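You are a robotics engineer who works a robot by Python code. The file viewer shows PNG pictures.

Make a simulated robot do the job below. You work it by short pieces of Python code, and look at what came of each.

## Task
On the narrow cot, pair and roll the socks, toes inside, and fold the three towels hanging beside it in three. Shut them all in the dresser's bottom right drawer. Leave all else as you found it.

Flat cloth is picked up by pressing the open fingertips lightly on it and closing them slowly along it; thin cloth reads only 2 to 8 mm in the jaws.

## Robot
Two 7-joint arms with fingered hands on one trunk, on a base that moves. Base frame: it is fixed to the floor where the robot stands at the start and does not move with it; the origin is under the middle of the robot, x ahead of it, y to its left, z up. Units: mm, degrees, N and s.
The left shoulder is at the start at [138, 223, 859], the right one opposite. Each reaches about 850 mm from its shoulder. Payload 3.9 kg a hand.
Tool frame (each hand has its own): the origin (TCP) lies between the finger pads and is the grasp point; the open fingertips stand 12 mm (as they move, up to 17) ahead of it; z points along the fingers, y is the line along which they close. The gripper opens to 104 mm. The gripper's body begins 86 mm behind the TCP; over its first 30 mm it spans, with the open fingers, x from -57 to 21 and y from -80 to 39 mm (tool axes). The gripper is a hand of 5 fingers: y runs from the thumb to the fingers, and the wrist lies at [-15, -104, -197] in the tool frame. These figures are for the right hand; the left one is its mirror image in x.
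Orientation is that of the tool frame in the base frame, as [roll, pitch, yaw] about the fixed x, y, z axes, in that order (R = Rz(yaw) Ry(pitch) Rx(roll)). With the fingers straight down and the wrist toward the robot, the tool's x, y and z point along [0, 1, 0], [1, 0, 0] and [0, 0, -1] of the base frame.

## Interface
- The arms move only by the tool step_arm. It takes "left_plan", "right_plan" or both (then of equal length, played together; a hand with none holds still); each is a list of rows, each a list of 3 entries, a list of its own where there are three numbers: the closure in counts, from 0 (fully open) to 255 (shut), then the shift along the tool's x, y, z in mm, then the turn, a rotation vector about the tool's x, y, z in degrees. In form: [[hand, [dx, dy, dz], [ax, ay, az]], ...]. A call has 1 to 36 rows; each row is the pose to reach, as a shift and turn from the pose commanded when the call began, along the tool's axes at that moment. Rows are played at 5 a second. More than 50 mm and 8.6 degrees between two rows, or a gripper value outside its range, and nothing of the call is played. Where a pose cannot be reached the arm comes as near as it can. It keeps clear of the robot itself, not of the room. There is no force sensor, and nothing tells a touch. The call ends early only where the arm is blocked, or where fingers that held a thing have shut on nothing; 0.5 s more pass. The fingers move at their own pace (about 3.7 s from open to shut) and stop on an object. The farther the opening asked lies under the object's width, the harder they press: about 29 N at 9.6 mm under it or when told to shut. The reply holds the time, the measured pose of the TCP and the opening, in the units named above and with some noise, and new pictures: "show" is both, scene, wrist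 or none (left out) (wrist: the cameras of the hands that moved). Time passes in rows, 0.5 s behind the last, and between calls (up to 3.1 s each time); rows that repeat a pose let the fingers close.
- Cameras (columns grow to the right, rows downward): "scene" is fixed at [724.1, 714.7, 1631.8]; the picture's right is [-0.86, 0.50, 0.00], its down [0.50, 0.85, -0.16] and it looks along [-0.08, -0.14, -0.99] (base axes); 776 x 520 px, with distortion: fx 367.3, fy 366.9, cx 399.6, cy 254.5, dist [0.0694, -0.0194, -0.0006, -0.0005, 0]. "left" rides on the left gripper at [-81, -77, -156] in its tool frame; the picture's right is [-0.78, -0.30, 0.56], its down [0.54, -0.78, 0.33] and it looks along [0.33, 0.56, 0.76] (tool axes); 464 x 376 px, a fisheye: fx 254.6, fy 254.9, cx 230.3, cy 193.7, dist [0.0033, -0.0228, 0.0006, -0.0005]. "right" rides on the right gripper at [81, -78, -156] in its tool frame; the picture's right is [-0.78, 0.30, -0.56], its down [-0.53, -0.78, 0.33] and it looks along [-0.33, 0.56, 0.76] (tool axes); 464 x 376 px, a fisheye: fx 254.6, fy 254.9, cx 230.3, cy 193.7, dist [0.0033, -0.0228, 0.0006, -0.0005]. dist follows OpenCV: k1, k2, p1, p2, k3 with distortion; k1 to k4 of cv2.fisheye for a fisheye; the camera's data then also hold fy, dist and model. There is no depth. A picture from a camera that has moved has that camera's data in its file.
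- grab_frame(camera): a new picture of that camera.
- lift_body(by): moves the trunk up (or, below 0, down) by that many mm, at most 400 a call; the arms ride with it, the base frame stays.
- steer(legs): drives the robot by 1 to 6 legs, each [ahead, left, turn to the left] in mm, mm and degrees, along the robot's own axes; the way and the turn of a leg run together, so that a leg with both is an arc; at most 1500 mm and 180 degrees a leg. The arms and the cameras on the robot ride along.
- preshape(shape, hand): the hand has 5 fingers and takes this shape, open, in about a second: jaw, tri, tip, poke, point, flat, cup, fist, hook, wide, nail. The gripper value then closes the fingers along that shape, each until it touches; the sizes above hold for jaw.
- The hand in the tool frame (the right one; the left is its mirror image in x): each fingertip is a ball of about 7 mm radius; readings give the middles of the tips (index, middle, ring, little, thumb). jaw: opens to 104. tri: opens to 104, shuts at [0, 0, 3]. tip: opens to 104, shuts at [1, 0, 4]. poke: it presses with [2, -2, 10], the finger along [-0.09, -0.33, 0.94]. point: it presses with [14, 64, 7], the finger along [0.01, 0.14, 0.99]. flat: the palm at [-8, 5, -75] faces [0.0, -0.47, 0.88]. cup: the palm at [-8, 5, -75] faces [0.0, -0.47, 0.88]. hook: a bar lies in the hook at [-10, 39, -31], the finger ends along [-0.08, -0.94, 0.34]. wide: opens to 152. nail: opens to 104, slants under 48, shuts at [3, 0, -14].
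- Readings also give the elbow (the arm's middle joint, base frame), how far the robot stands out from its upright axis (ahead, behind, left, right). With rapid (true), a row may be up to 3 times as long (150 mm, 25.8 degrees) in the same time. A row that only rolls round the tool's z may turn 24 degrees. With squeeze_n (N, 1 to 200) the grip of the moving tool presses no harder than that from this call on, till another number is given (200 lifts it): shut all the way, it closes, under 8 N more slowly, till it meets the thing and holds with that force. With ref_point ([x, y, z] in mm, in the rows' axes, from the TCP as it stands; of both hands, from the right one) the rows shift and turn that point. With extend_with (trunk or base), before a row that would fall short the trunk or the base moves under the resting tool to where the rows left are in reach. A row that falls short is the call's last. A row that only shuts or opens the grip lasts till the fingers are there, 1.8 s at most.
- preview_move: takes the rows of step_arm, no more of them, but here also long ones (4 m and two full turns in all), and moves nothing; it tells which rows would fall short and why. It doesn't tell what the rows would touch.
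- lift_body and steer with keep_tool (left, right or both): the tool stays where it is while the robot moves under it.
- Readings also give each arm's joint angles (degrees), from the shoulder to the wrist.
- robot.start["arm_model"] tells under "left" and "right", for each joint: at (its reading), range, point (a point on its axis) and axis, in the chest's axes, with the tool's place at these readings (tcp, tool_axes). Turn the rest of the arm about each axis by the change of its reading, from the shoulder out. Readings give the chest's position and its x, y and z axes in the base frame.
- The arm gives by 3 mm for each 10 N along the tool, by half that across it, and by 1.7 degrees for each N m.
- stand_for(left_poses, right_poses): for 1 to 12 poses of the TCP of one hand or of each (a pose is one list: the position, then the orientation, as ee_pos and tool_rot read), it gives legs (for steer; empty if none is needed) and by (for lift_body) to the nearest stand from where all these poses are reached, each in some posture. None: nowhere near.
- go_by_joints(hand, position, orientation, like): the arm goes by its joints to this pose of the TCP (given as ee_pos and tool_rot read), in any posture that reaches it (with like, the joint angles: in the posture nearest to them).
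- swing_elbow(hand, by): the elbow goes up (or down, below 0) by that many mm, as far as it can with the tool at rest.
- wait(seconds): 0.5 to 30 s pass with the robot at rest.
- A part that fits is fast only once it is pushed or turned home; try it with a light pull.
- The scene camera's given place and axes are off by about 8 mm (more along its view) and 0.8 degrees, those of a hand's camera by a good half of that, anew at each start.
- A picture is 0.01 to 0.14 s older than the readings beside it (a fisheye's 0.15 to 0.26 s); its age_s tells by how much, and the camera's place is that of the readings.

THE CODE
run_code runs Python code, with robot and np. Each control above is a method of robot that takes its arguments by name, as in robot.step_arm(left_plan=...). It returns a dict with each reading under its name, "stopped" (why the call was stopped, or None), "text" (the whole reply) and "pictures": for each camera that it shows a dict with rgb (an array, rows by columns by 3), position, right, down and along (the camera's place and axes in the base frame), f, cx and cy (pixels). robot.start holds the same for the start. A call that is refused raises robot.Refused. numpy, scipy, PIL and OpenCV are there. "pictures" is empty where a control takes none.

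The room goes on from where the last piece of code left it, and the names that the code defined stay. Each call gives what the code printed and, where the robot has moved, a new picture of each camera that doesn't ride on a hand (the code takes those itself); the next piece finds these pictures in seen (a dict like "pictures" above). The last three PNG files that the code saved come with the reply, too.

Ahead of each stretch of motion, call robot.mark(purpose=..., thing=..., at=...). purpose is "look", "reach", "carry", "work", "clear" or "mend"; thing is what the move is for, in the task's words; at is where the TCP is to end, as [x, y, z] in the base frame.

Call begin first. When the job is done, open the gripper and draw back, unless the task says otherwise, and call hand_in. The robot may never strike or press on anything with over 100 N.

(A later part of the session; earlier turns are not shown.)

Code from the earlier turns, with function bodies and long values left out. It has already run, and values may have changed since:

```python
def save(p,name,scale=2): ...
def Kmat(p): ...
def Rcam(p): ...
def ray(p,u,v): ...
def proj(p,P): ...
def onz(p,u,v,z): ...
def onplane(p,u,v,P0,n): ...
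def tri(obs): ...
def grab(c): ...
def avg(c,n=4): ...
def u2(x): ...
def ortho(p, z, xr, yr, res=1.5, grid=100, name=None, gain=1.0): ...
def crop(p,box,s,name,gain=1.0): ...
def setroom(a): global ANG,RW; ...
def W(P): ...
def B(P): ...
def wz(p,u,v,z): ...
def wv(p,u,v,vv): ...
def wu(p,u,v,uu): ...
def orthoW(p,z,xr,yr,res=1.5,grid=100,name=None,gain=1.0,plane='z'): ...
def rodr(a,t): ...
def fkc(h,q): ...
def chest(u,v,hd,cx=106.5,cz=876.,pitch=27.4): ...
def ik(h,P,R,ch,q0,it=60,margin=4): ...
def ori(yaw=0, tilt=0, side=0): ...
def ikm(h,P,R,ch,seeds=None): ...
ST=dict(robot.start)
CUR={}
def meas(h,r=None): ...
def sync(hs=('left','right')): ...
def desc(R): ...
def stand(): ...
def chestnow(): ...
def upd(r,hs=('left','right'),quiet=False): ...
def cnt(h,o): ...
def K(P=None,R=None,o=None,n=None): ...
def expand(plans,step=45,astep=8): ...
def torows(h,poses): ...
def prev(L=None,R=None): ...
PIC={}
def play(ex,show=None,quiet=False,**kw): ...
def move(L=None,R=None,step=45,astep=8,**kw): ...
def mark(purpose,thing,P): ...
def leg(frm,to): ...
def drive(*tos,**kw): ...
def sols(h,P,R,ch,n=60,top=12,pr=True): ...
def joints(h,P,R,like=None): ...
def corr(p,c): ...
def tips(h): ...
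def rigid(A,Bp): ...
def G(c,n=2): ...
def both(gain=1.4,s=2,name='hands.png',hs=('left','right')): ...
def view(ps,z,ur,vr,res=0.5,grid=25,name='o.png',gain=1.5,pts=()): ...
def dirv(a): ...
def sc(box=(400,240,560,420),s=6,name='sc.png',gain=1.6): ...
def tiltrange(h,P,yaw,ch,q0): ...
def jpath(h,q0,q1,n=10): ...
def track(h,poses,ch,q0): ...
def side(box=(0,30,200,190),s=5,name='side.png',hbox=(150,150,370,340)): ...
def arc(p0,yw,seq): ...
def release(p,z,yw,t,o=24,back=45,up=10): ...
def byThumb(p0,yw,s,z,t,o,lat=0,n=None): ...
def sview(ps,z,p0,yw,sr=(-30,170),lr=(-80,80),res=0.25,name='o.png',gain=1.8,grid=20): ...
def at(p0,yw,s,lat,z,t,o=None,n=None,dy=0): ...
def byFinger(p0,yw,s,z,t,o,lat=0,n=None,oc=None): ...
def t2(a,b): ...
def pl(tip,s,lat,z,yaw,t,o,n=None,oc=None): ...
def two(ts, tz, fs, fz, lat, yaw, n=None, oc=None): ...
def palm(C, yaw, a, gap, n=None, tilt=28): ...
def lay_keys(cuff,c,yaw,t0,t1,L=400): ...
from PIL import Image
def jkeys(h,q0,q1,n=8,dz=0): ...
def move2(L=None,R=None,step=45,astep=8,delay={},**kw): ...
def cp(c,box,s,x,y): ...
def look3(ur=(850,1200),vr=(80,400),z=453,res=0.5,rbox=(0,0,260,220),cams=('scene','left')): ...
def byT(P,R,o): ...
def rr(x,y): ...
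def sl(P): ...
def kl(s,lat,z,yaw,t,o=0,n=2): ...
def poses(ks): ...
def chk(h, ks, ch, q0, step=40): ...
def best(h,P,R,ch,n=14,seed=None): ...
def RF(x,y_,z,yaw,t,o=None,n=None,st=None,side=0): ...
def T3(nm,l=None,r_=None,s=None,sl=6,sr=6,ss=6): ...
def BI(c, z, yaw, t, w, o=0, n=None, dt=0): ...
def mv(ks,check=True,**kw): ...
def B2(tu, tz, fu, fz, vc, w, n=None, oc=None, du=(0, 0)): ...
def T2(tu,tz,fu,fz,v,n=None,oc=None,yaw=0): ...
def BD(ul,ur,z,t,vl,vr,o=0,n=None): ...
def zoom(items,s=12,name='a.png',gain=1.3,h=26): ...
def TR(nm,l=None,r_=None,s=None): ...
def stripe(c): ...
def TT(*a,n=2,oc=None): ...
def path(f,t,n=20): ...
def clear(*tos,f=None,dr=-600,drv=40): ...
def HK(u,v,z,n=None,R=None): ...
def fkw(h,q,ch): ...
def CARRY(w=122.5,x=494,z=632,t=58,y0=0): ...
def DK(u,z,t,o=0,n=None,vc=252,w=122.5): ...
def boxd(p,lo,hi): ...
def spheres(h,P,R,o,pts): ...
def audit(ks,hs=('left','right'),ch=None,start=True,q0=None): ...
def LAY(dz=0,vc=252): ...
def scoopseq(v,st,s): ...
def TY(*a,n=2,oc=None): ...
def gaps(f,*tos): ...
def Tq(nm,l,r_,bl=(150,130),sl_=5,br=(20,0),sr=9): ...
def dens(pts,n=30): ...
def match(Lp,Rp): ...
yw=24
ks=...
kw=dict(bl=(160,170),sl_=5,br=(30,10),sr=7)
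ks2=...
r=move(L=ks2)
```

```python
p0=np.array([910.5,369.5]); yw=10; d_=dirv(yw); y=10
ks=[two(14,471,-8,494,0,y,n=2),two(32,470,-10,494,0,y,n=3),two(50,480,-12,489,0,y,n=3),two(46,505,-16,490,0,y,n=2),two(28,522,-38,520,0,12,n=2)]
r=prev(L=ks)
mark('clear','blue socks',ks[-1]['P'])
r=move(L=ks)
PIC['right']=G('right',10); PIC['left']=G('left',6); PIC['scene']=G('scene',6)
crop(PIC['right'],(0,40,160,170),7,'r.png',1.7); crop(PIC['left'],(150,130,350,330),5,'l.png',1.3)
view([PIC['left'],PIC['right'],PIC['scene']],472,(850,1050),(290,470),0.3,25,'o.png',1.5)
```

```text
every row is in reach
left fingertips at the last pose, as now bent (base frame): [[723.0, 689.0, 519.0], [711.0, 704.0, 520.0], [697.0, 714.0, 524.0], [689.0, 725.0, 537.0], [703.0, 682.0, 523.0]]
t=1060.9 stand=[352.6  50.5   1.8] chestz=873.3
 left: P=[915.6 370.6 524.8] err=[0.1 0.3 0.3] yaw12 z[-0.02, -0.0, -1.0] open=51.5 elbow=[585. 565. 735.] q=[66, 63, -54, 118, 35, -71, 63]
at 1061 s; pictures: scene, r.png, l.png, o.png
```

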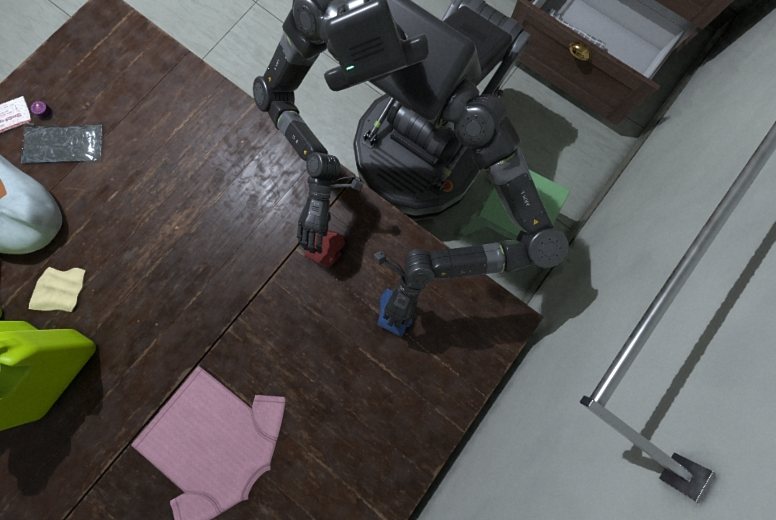

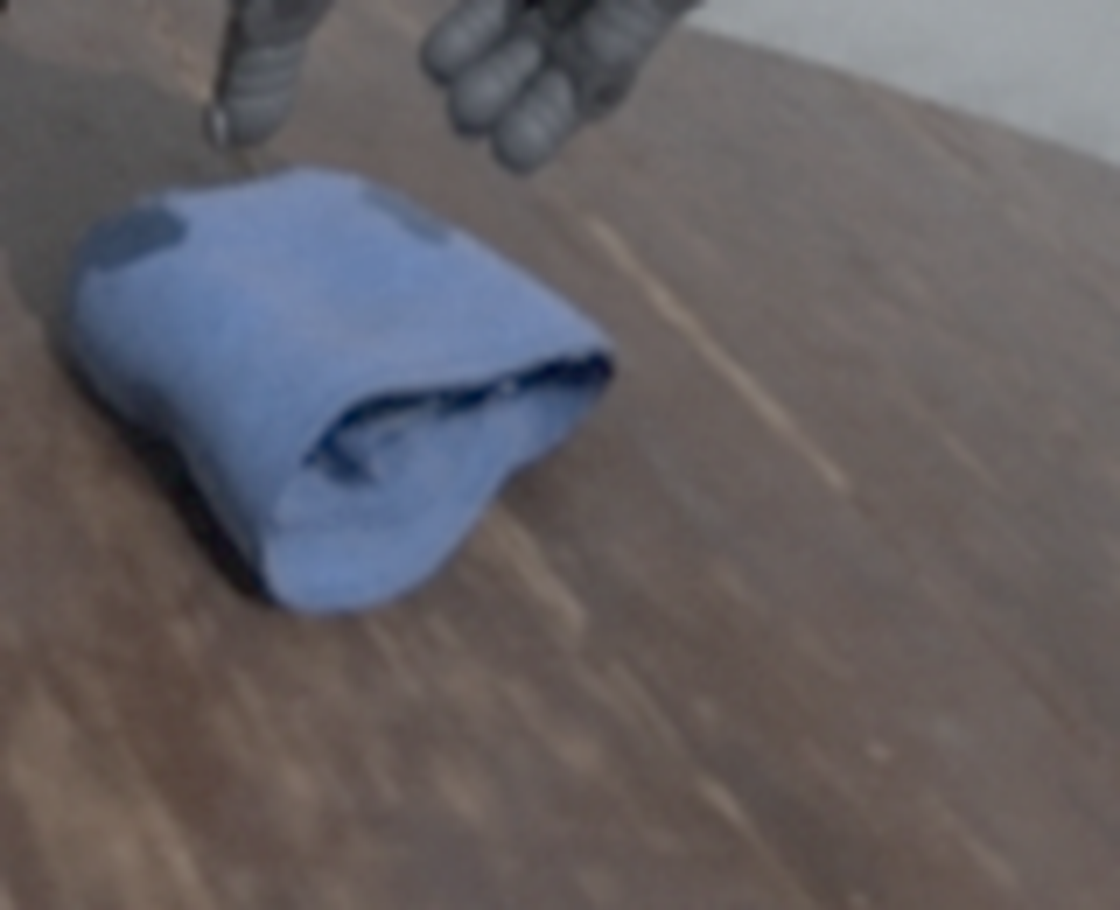

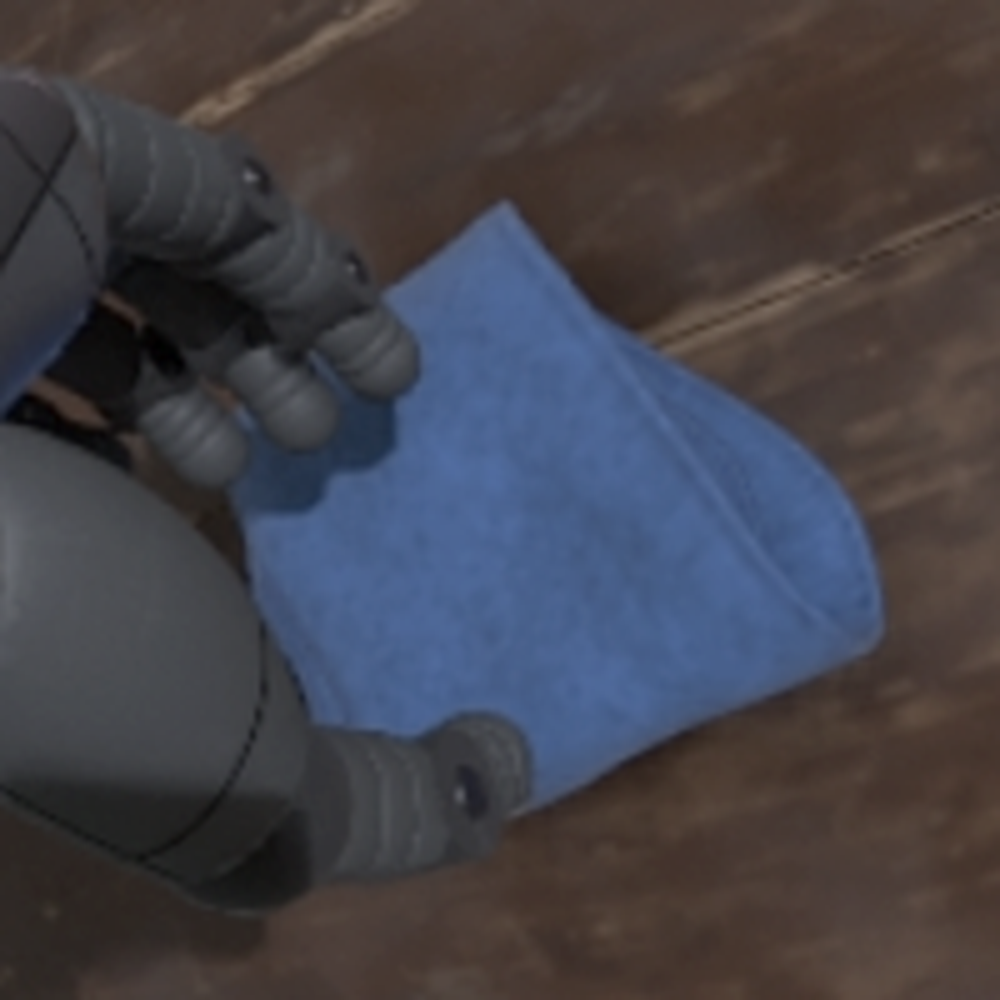

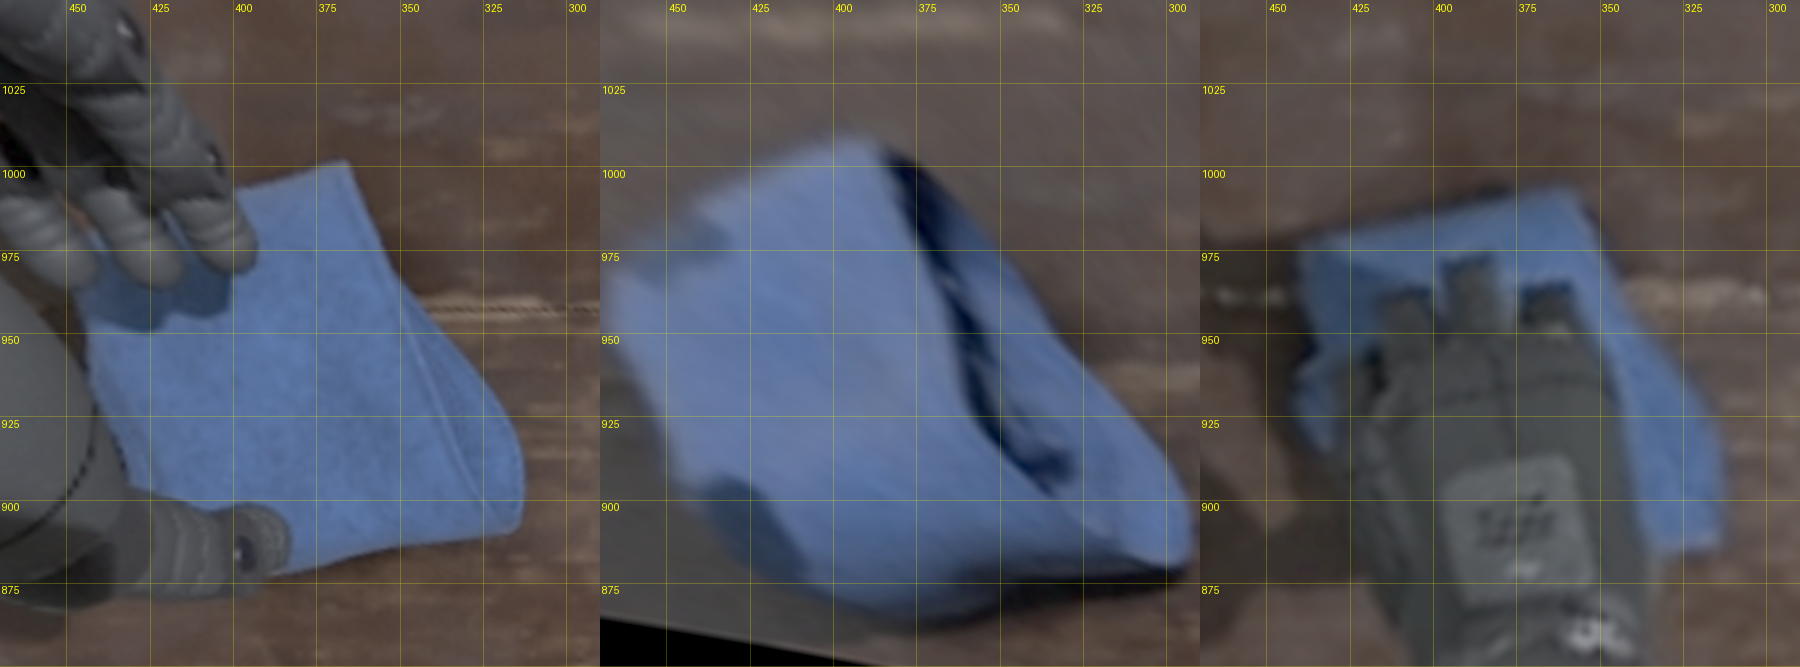

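```python
view([PIC['left'],PIC['right'],PIC['scene']],472,(800,1000),(-20,160),0.3,25,'o.png',1.6)
crop(PIC['right'],(100,200,280,376),6,'r.png',1.7)
Image.fromarray((255*(PIC['left']['rgb']/255.)**(1/1.5)).astype(np.uint8)).resize((928,752),Image.LANCZOS).save('l.png')
```

```text
at 1061 s; pictures: o.png, r.png, l.png
```

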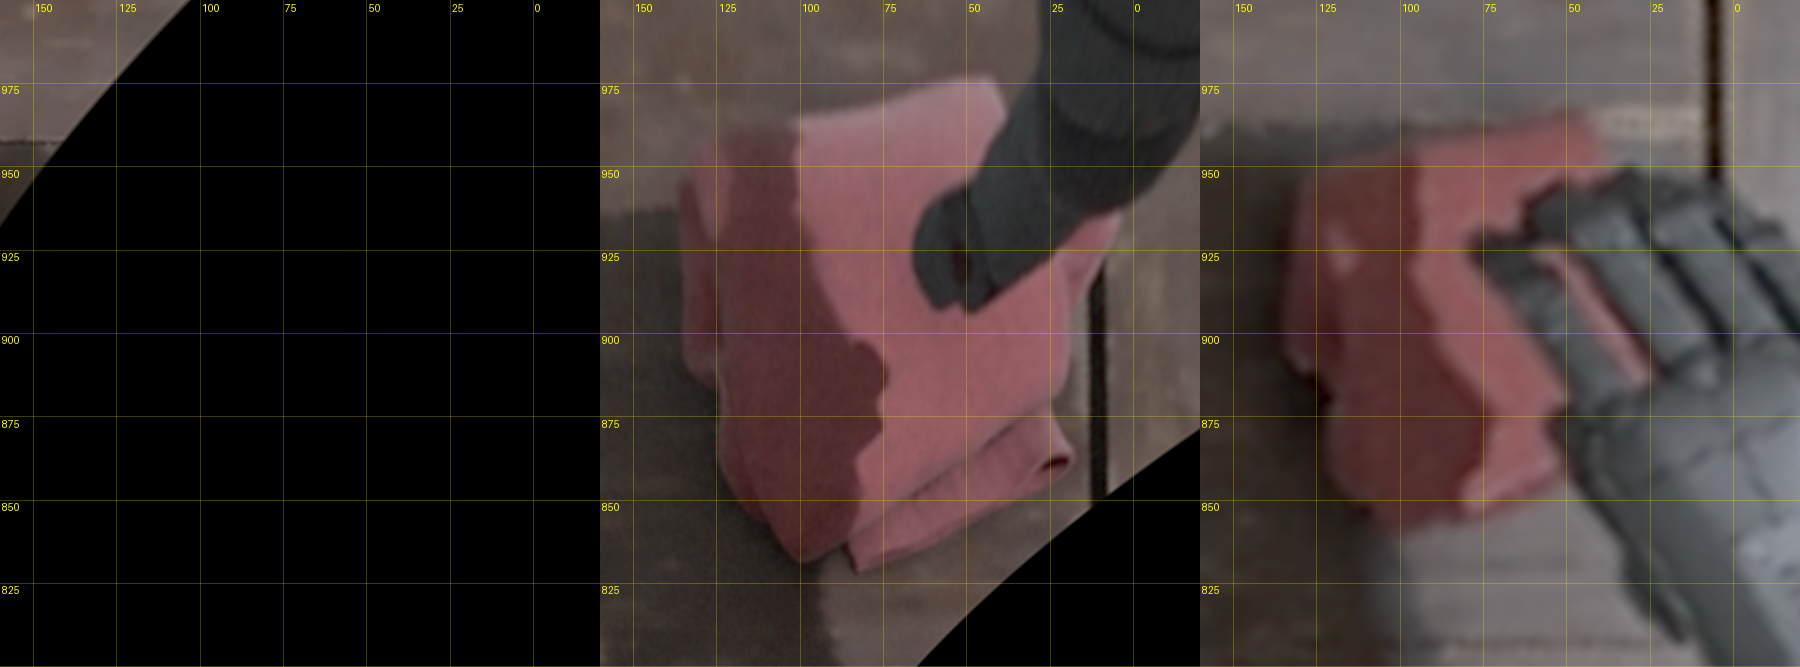

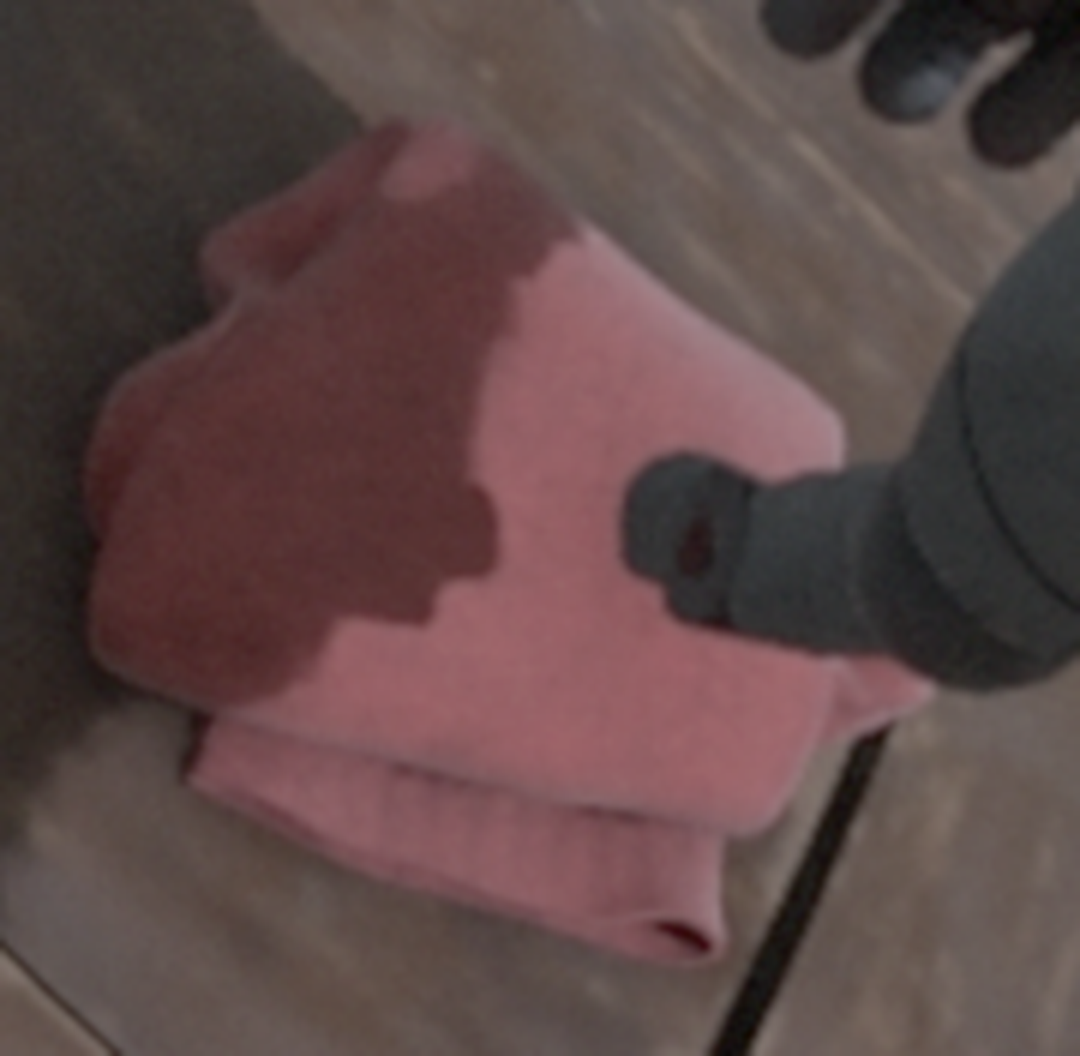

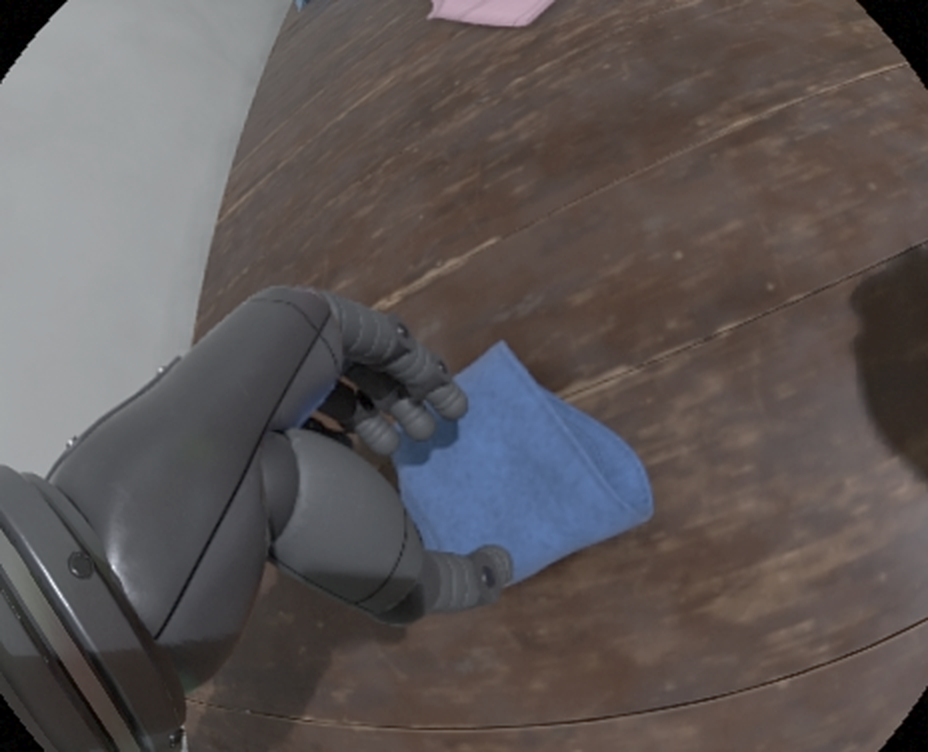

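```python
p0=np.array([986.,390.]); yw=12; d_=dirv(yw); y=12
ks=[two(80,514,-20,502,0,y,n=2),two(84,498,-20,470,0,y,n=2),two(84,487,-12,462,0,y,n=2),two(84,485,25,461,0,y,n=5),two(84,484,56,459,0,y,n=5)]
cl=[pl('c',72,0,474,y,-40,0,n=3),K(n=2)]
r=prev(L=ks+cl[:1]); print(chk('left',[K(*CUR['left'])]+ks+cl[:1],chestnow(),ST['left_joint angles'])[:3])
if 'every row' in r['text']:
    mark('reach','blue socks',cl[0]['P'])
    r=move(L=ks)
    PIC['right']=G('right',10); PIC['left']=G('left',6)
    crop(PIC['right'],(0,30,160,170),7,'r.png',1.7); crop(PIC['left'],(150,150,350,360),4.5,'l.png',1.3)
```

```text
every row is in reach
left fingertips at the last pose, as now bent (base frame): [[730.0, 700.0, 450.0], [720.0, 714.0, 450.0], [714.0, 729.0, 452.0], [713.0, 748.0, 460.0], [684.0, 677.0, 494.0]]
(0, 25, 565)
t=1064.7 stand=[352.6  50.5   1.8] chestz=873.6
 left: P=[919.9 376.8 474.9] err=[0.1 0.8 0.7] yaw12 z[-0.63, -0.13, -0.77] open=22.7 elbow=[676. 503. 714.] q=[79, 45, -57, 78, 65, -91, 35]
at 1065 s; pictures: scene, r.png, l.png
```

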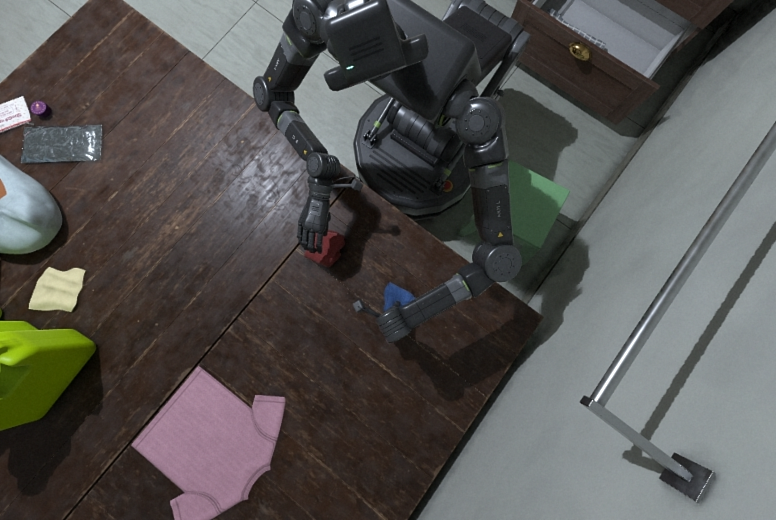

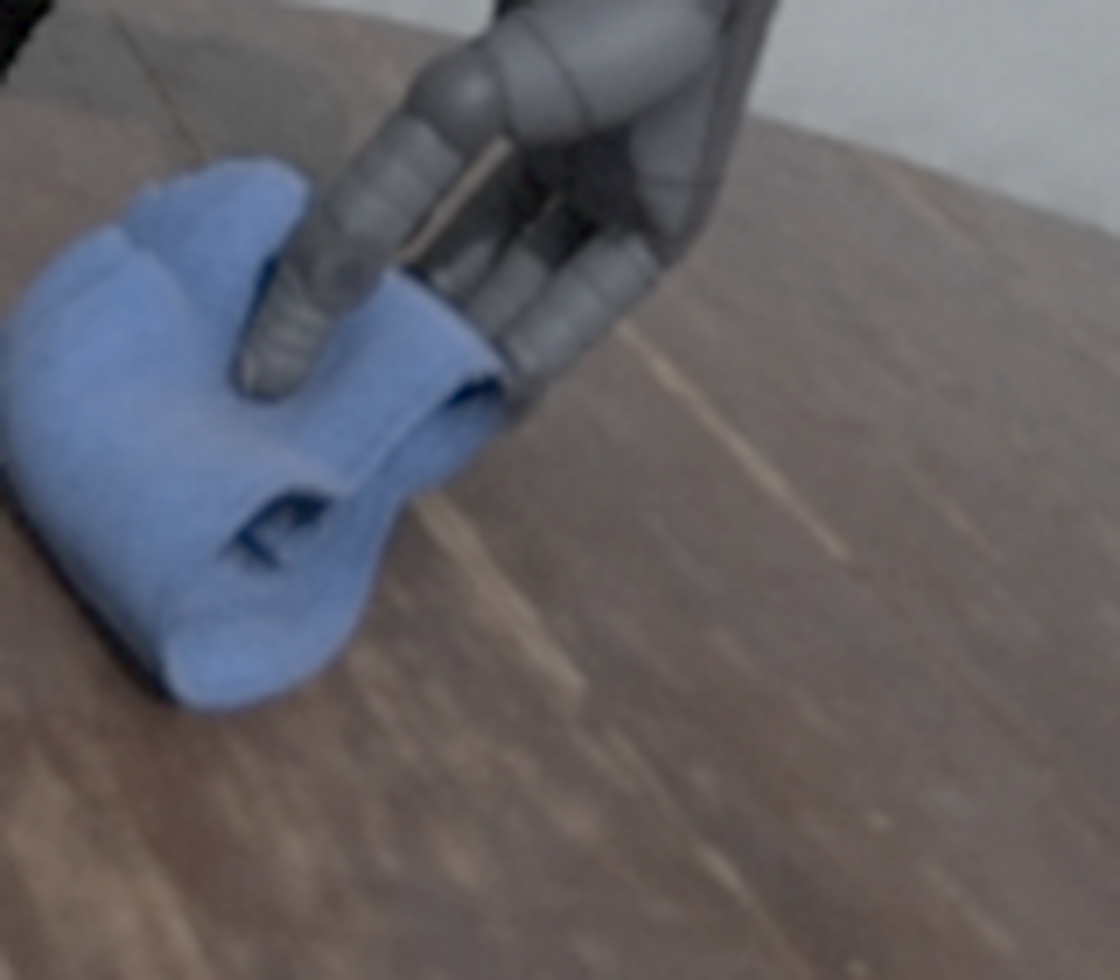

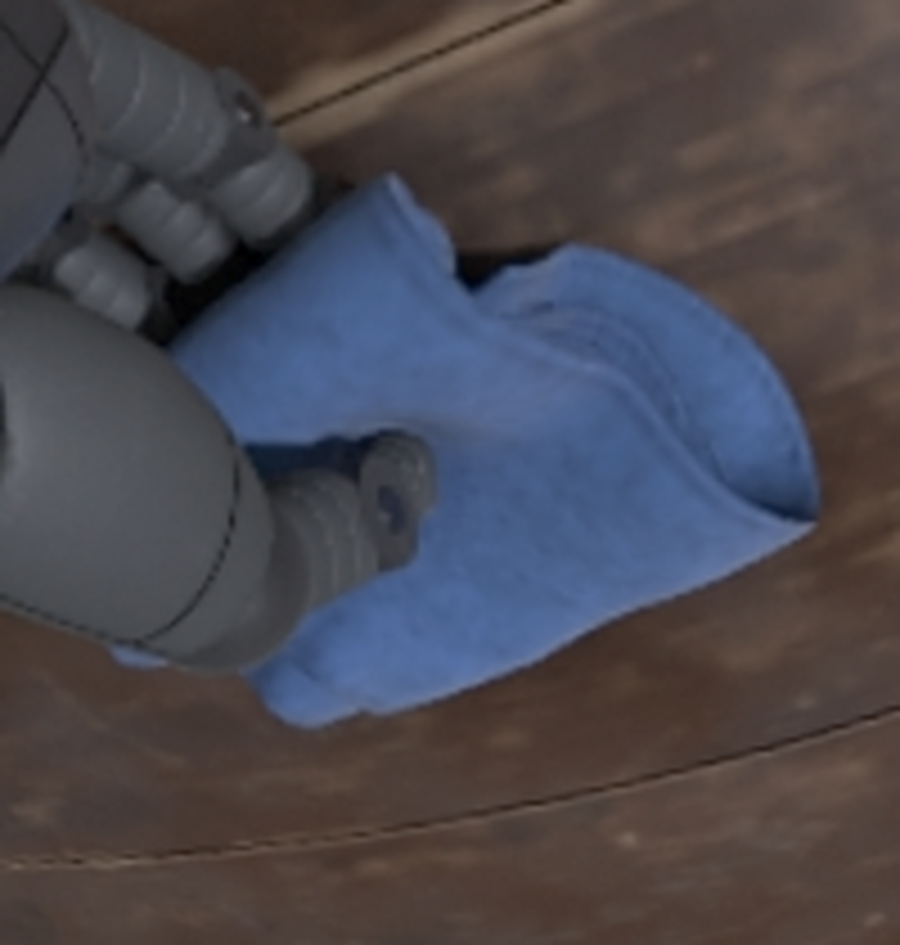

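```python
r=move(L=cl,squeeze_n=18)
pb=(p0.copy(),yw)
L=[K((917,376,492),ori(11,-36),0,2),K((905,360,535),ori(4,-22),0,3),K((885,335,585),ori(-8,-8),0,3)]
p0=np.array([955.,96.]); yw=12; d_=dirv(yw); y=12
R=[K((912,82,530),ori(22,20),56,2),two(54,518,-14,516,0,15,n=3),two(56,510,-19,492,0,y,n=3)]
r=prev(L=L,R=R)
if ST['left_opening']>4 and 'every row' in r['text']:
    mark('carry','blue socks',L[-1]['P'])
    r=move(L=L,R=R)
    PIC['right']=G('right',8); PIC['left']=G('left',6)
    both(1.6); crop(PIC['left'],(340,20,464,170),7,'l.png',1.5)
```

```text
t=1066.3 stand=[352.6  50.5   1.8] chestz=873.6
 left: P=[915.8 375.9 474.6] err=[0.2 0.9 0.6] yaw12 z[-0.63, -0.13, -0.77] open=15.5 elbow=[673. 507. 717.] q=[80, 46, -58, 79, 66, -90, 36]
every row is in reach
left fingertips at the last pose, as now bent (base frame): [[710.0, 642.0, 579.0], [705.0, 658.0, 580.0], [699.0, 673.0, 582.0], [697.0, 688.0, 595.0], [680.0, 639.0, 584.0]]
right fingertips at the last pose, as now bent (base frame): [[857.0, 462.0, 493.0], [866.0, 447.0, 494.0], [877.0, 435.0, 497.0], [890.0, 424.0, 509.0], [805.0, 419.0, 509.0]]
t=1068.6 stand=[352.6  50.5   1.8] chestz=873.3
 left: P=[885.2 335.4 585.7] err=[0.2 0.4 0.7] yaw-8 z[-0.14, 0.02, -0.99] open=14.5 elbow=[596. 571. 760.] q=[75, 65, -51, 122, 56, -76, 41]
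 right: P=[937.9  93.1 504.5] err=[0.2 0.8 0.1] yaw12 z[-0.22, -0.04, -0.97] open=63.0 elbow=[ 739. -185.  630.] q=[72, 7, -55, 92, 24, -94, 47]
at 1069 s; pictures: scene, hands.png, l.png
```

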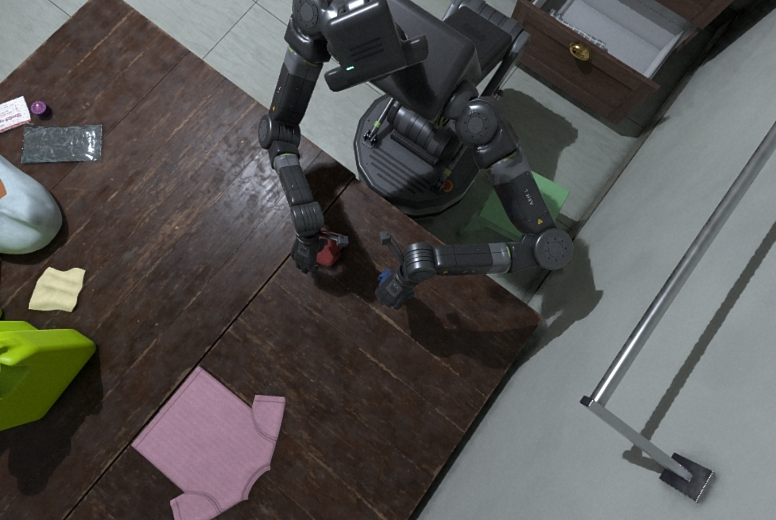

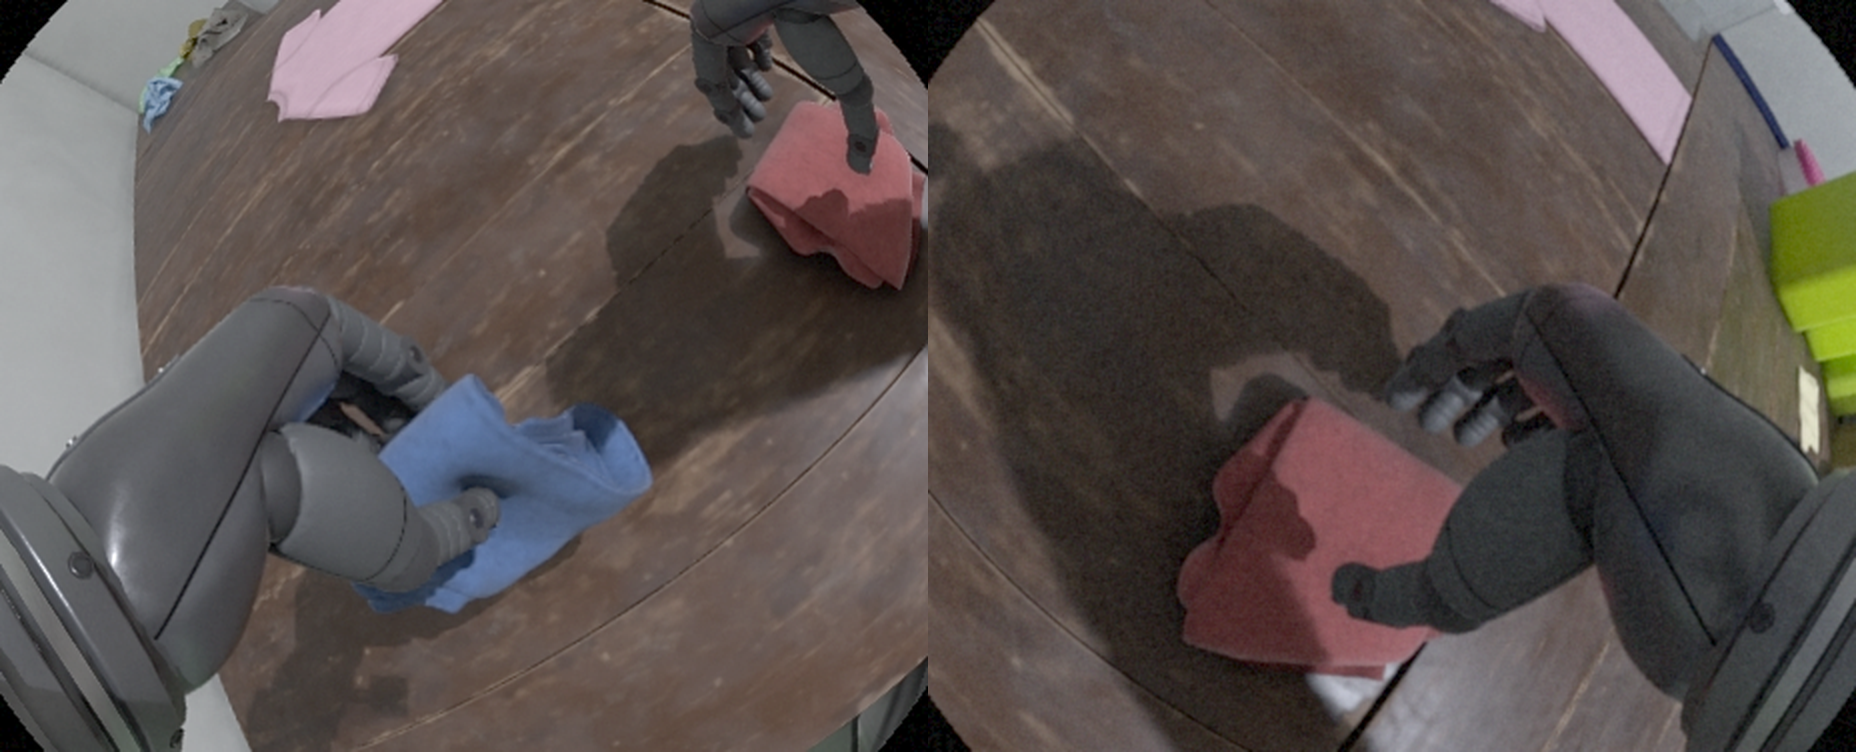

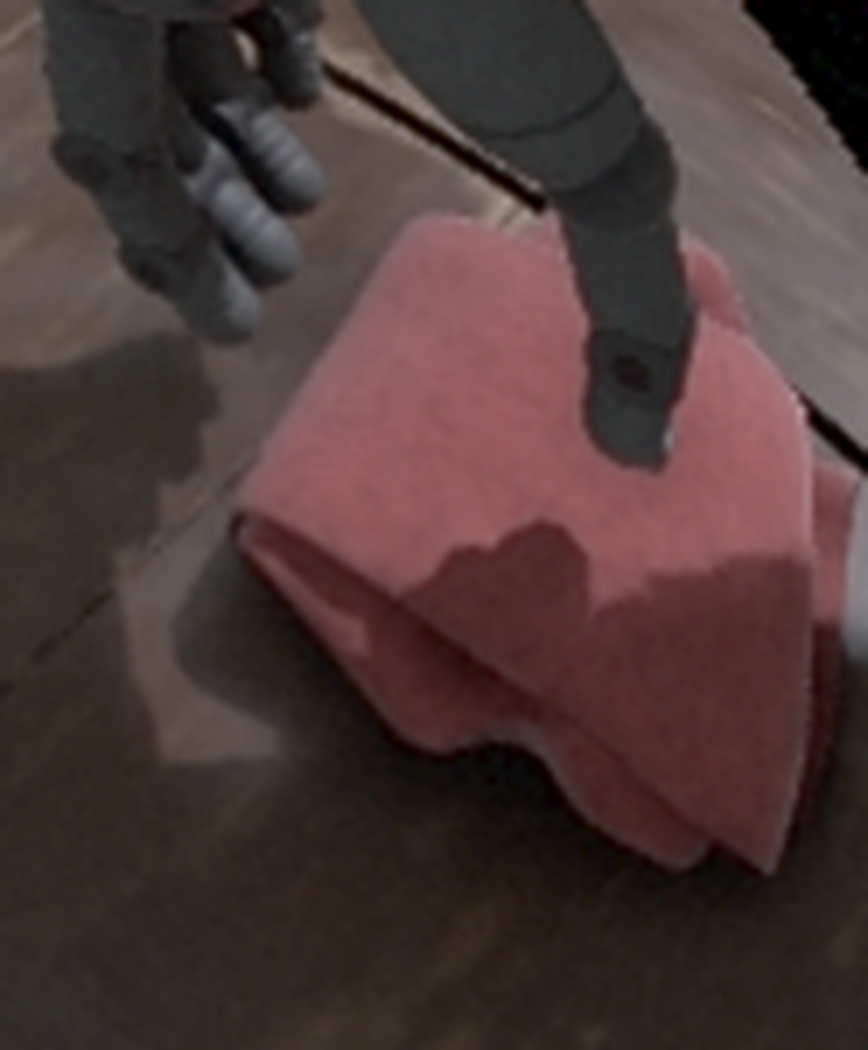

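```python
crop(PIC['right'],(110,180,280,350),6,'r.png',1.8)
for nm,a,b in (('kink',(240,520),(188.5,198.5)),('tail',(430,750),(143.5,242.5)),('notch',(520,735),(146,265)),('inner',(690,870),(125,292.5)),('near',(770,875),(128.5,320))):
    X,e=tri([cp('left',(340,20),7,*a),(PIC['right'],*b)]); X=W(X); print(nm,X.round(),e,sl(X))
```

```text
kink [945. 134. 485.] [0.6, 0.6] [  2.  39. 485.]
tail [898. 135. 468.] [0.2, 0.2] [ 48.  50. 468.]
notch [886. 124. 476.] [0.5, 0.5] [ 62.  42. 476.]
inner [854. 119. 470.] [4.1, 4.1] [ 94.  44. 470.]
near [840. 105. 471.] [0.4, 0.4] [110.  33. 471.]
at 1069 s; pictures: r.png
```

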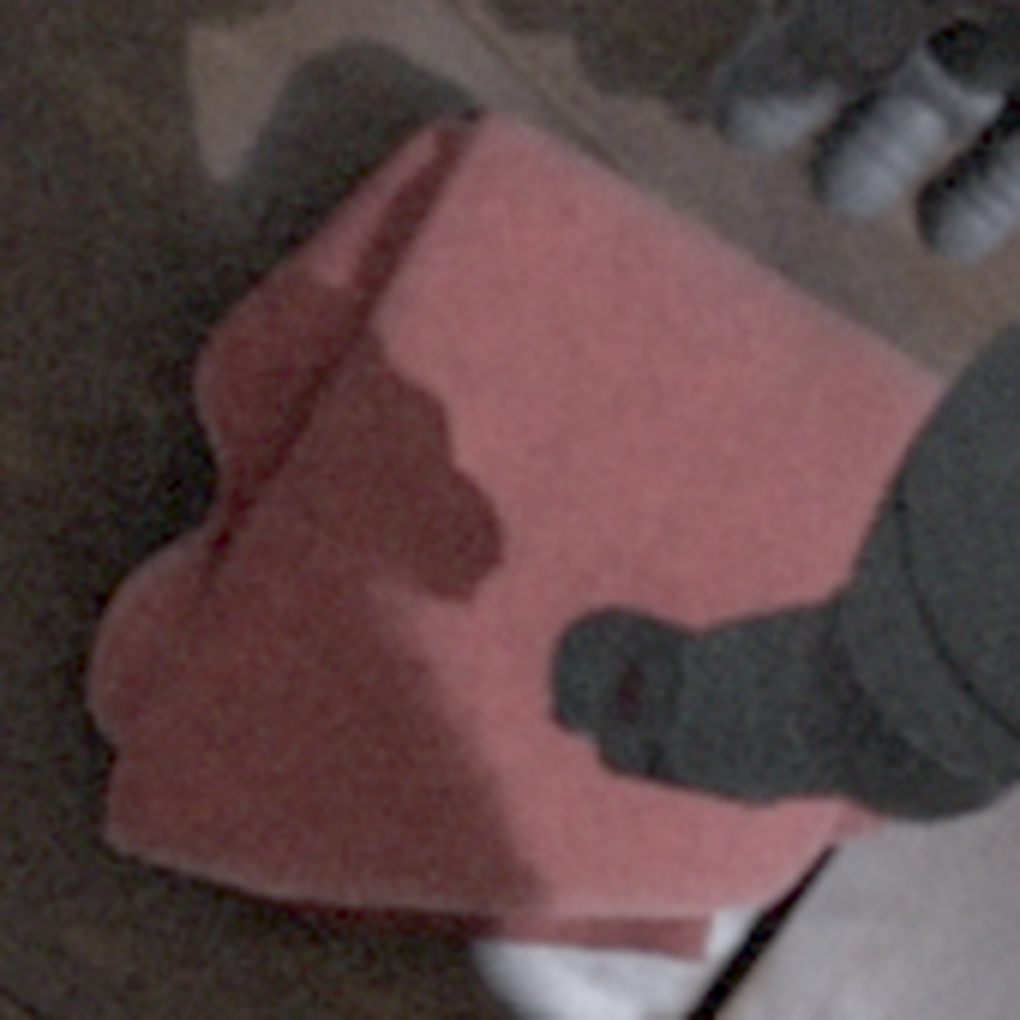

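```python
la=-3
ks=[two(70,500,-18,466,la,y,n=2),two(74,489,-10,457,la,y,n=2),two(74,486,24,456.7,la,y,n=4),two(74,484,48,457.5,la,y,n=4)]
cl=[pl('c',62,la,474,y,-40,0,n=3),K(n=2)]
r=prev(R=ks+cl[:1]); print(chk('right',[K(*CUR['right'])]+ks+cl[:1],chestnow(),ST['right_joint angles'])[:3])
if 'every row' in r['text']:
    mark('reach','red socks',cl[0]['P'])
    r=move(R=ks,squeeze_n=18)
    PIC['right']=G('right',8); PIC['left']=G('left',6)
    crop(PIC['right'],(110,160,300,370),5,'r.png',1.8); crop(PIC['left'],(340,20,464,190),6,'l.png',1.6)
```

```text
every row is in reach
right fingertips at the last pose, as now bent (base frame): [[818.0, 431.0, 447.0], [827.0, 417.0, 447.0], [839.0, 406.0, 449.0], [856.0, 399.0, 458.0], [773.0, 393.0, 497.0]]
(0, 9, -140)
t=1071.8 stand=[352.6  50.5   1.8] chestz=874.1
 right: P=[901.8  82.8 476.6] err=[3.4 1.9 3.3] yaw12 z[-0.66, -0.15, -0.73] open=26.6 elbow=[ 775. -159.  677.] q=[83, 3, -63, 67, 52, -100, 44]
at 1073 s; pictures: scene, r.png, l.png
```

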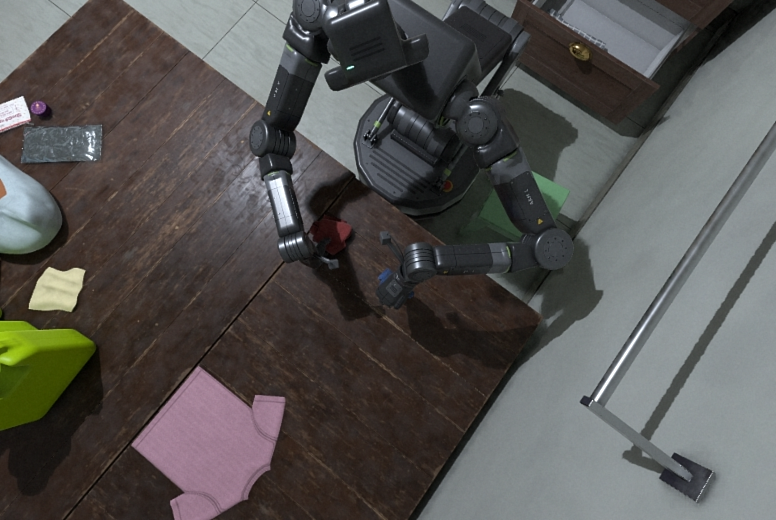

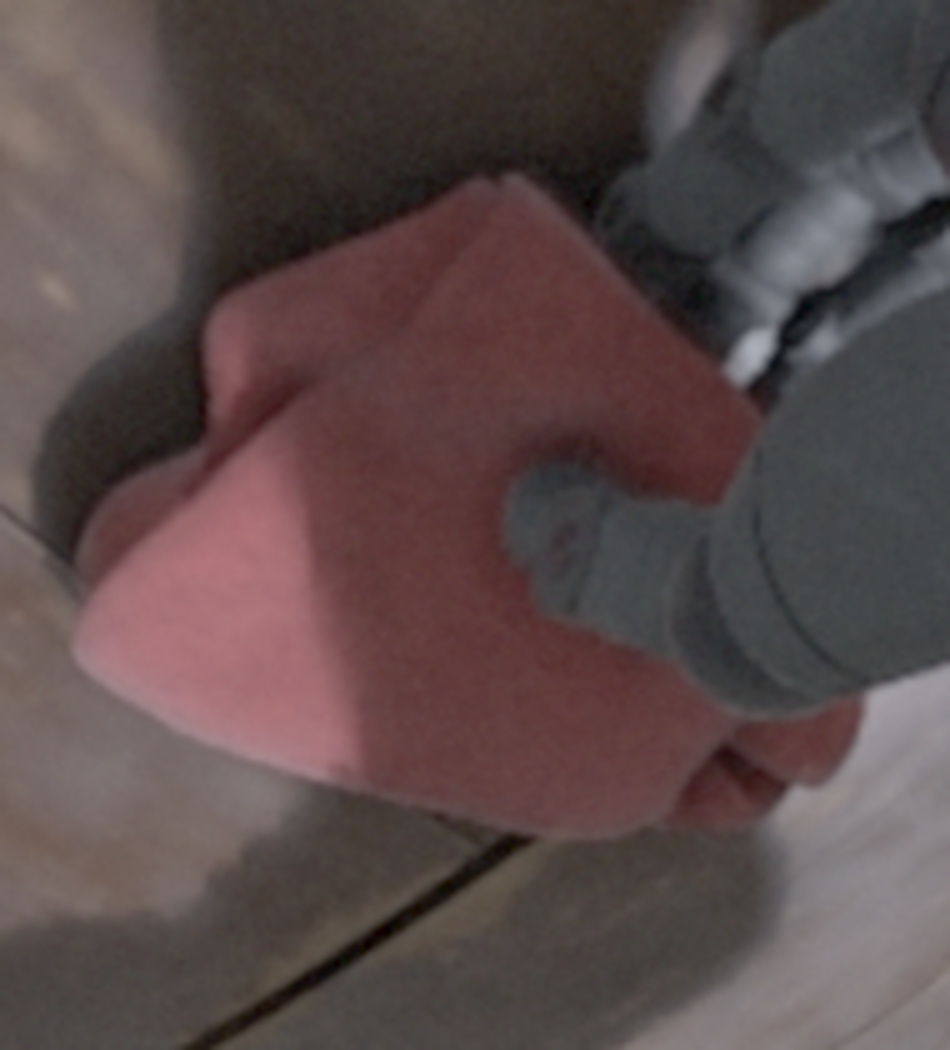

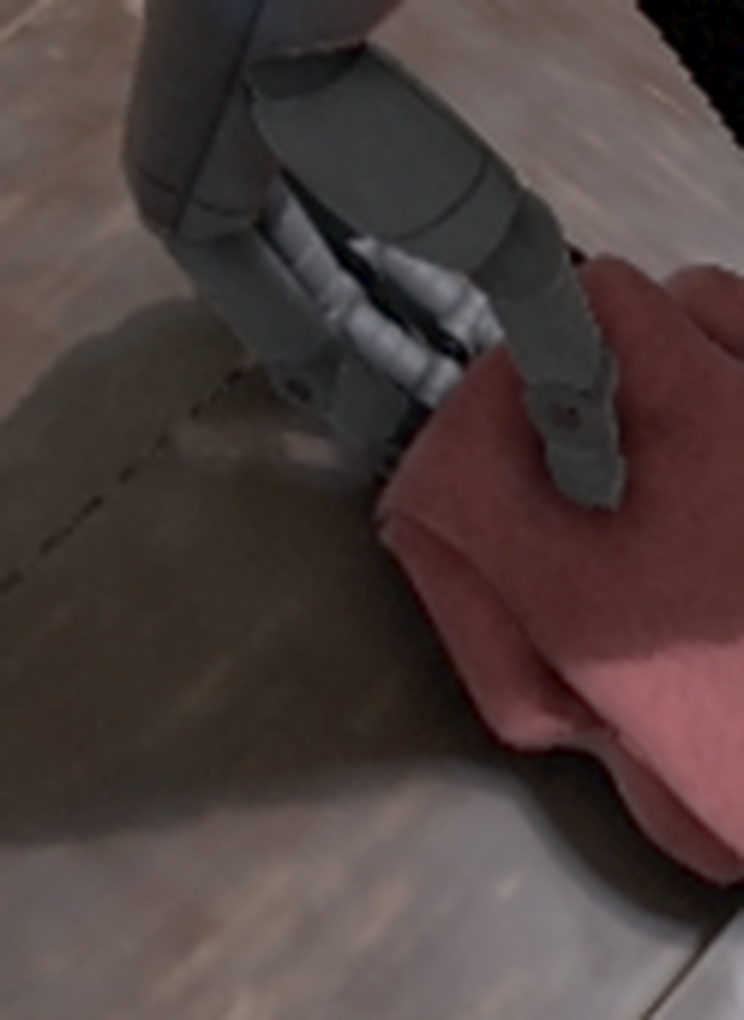

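```python
r=move(R=[pl('c',63,la,477,y,-38,0,n=3),K(n=3)],squeeze_n=18)
if ST['right_opening']>8:
    mark('carry','red socks',(-510,480,150))
    r=move(R=[pl('c',62,la,496,y,-33,0,n=2),pl('c',58,la,535,y,-20,0,n=3)])
PIC['right']=G('right',8); PIC['left']=G('left',6)
crop(PIC['right'],(110,160,300,370),5,'r.png',1.8); crop(PIC['left'],(340,0,464,170),6,'l.png',1.6)
```

```text
t=1074.3 stand=[352.6  50.5   1.8] chestz=873.8
 right: P=[893.9  81.3 477.6] err=[-0.1  1.3  0.6] yaw12 z[-0.6, -0.13, -0.79] open=12.8 elbow=[ 771. -181.  671.] q=[82, 7, -65, 77, 51, -98, 48]
t=1075.9 stand=[352.6  50.5   1.8] chestz=873.8
 right: P=[898.8  81.6 535.4] err=[-0.1  0.6  0.4] yaw12 z[-0.33, -0.07, -0.94] open=12.7 elbow=[ 779. -222.  691.] q=[85, 14, -68, 98, 44, -97, 60]
at 1077 s; pictures: scene, r.png, l.png
```

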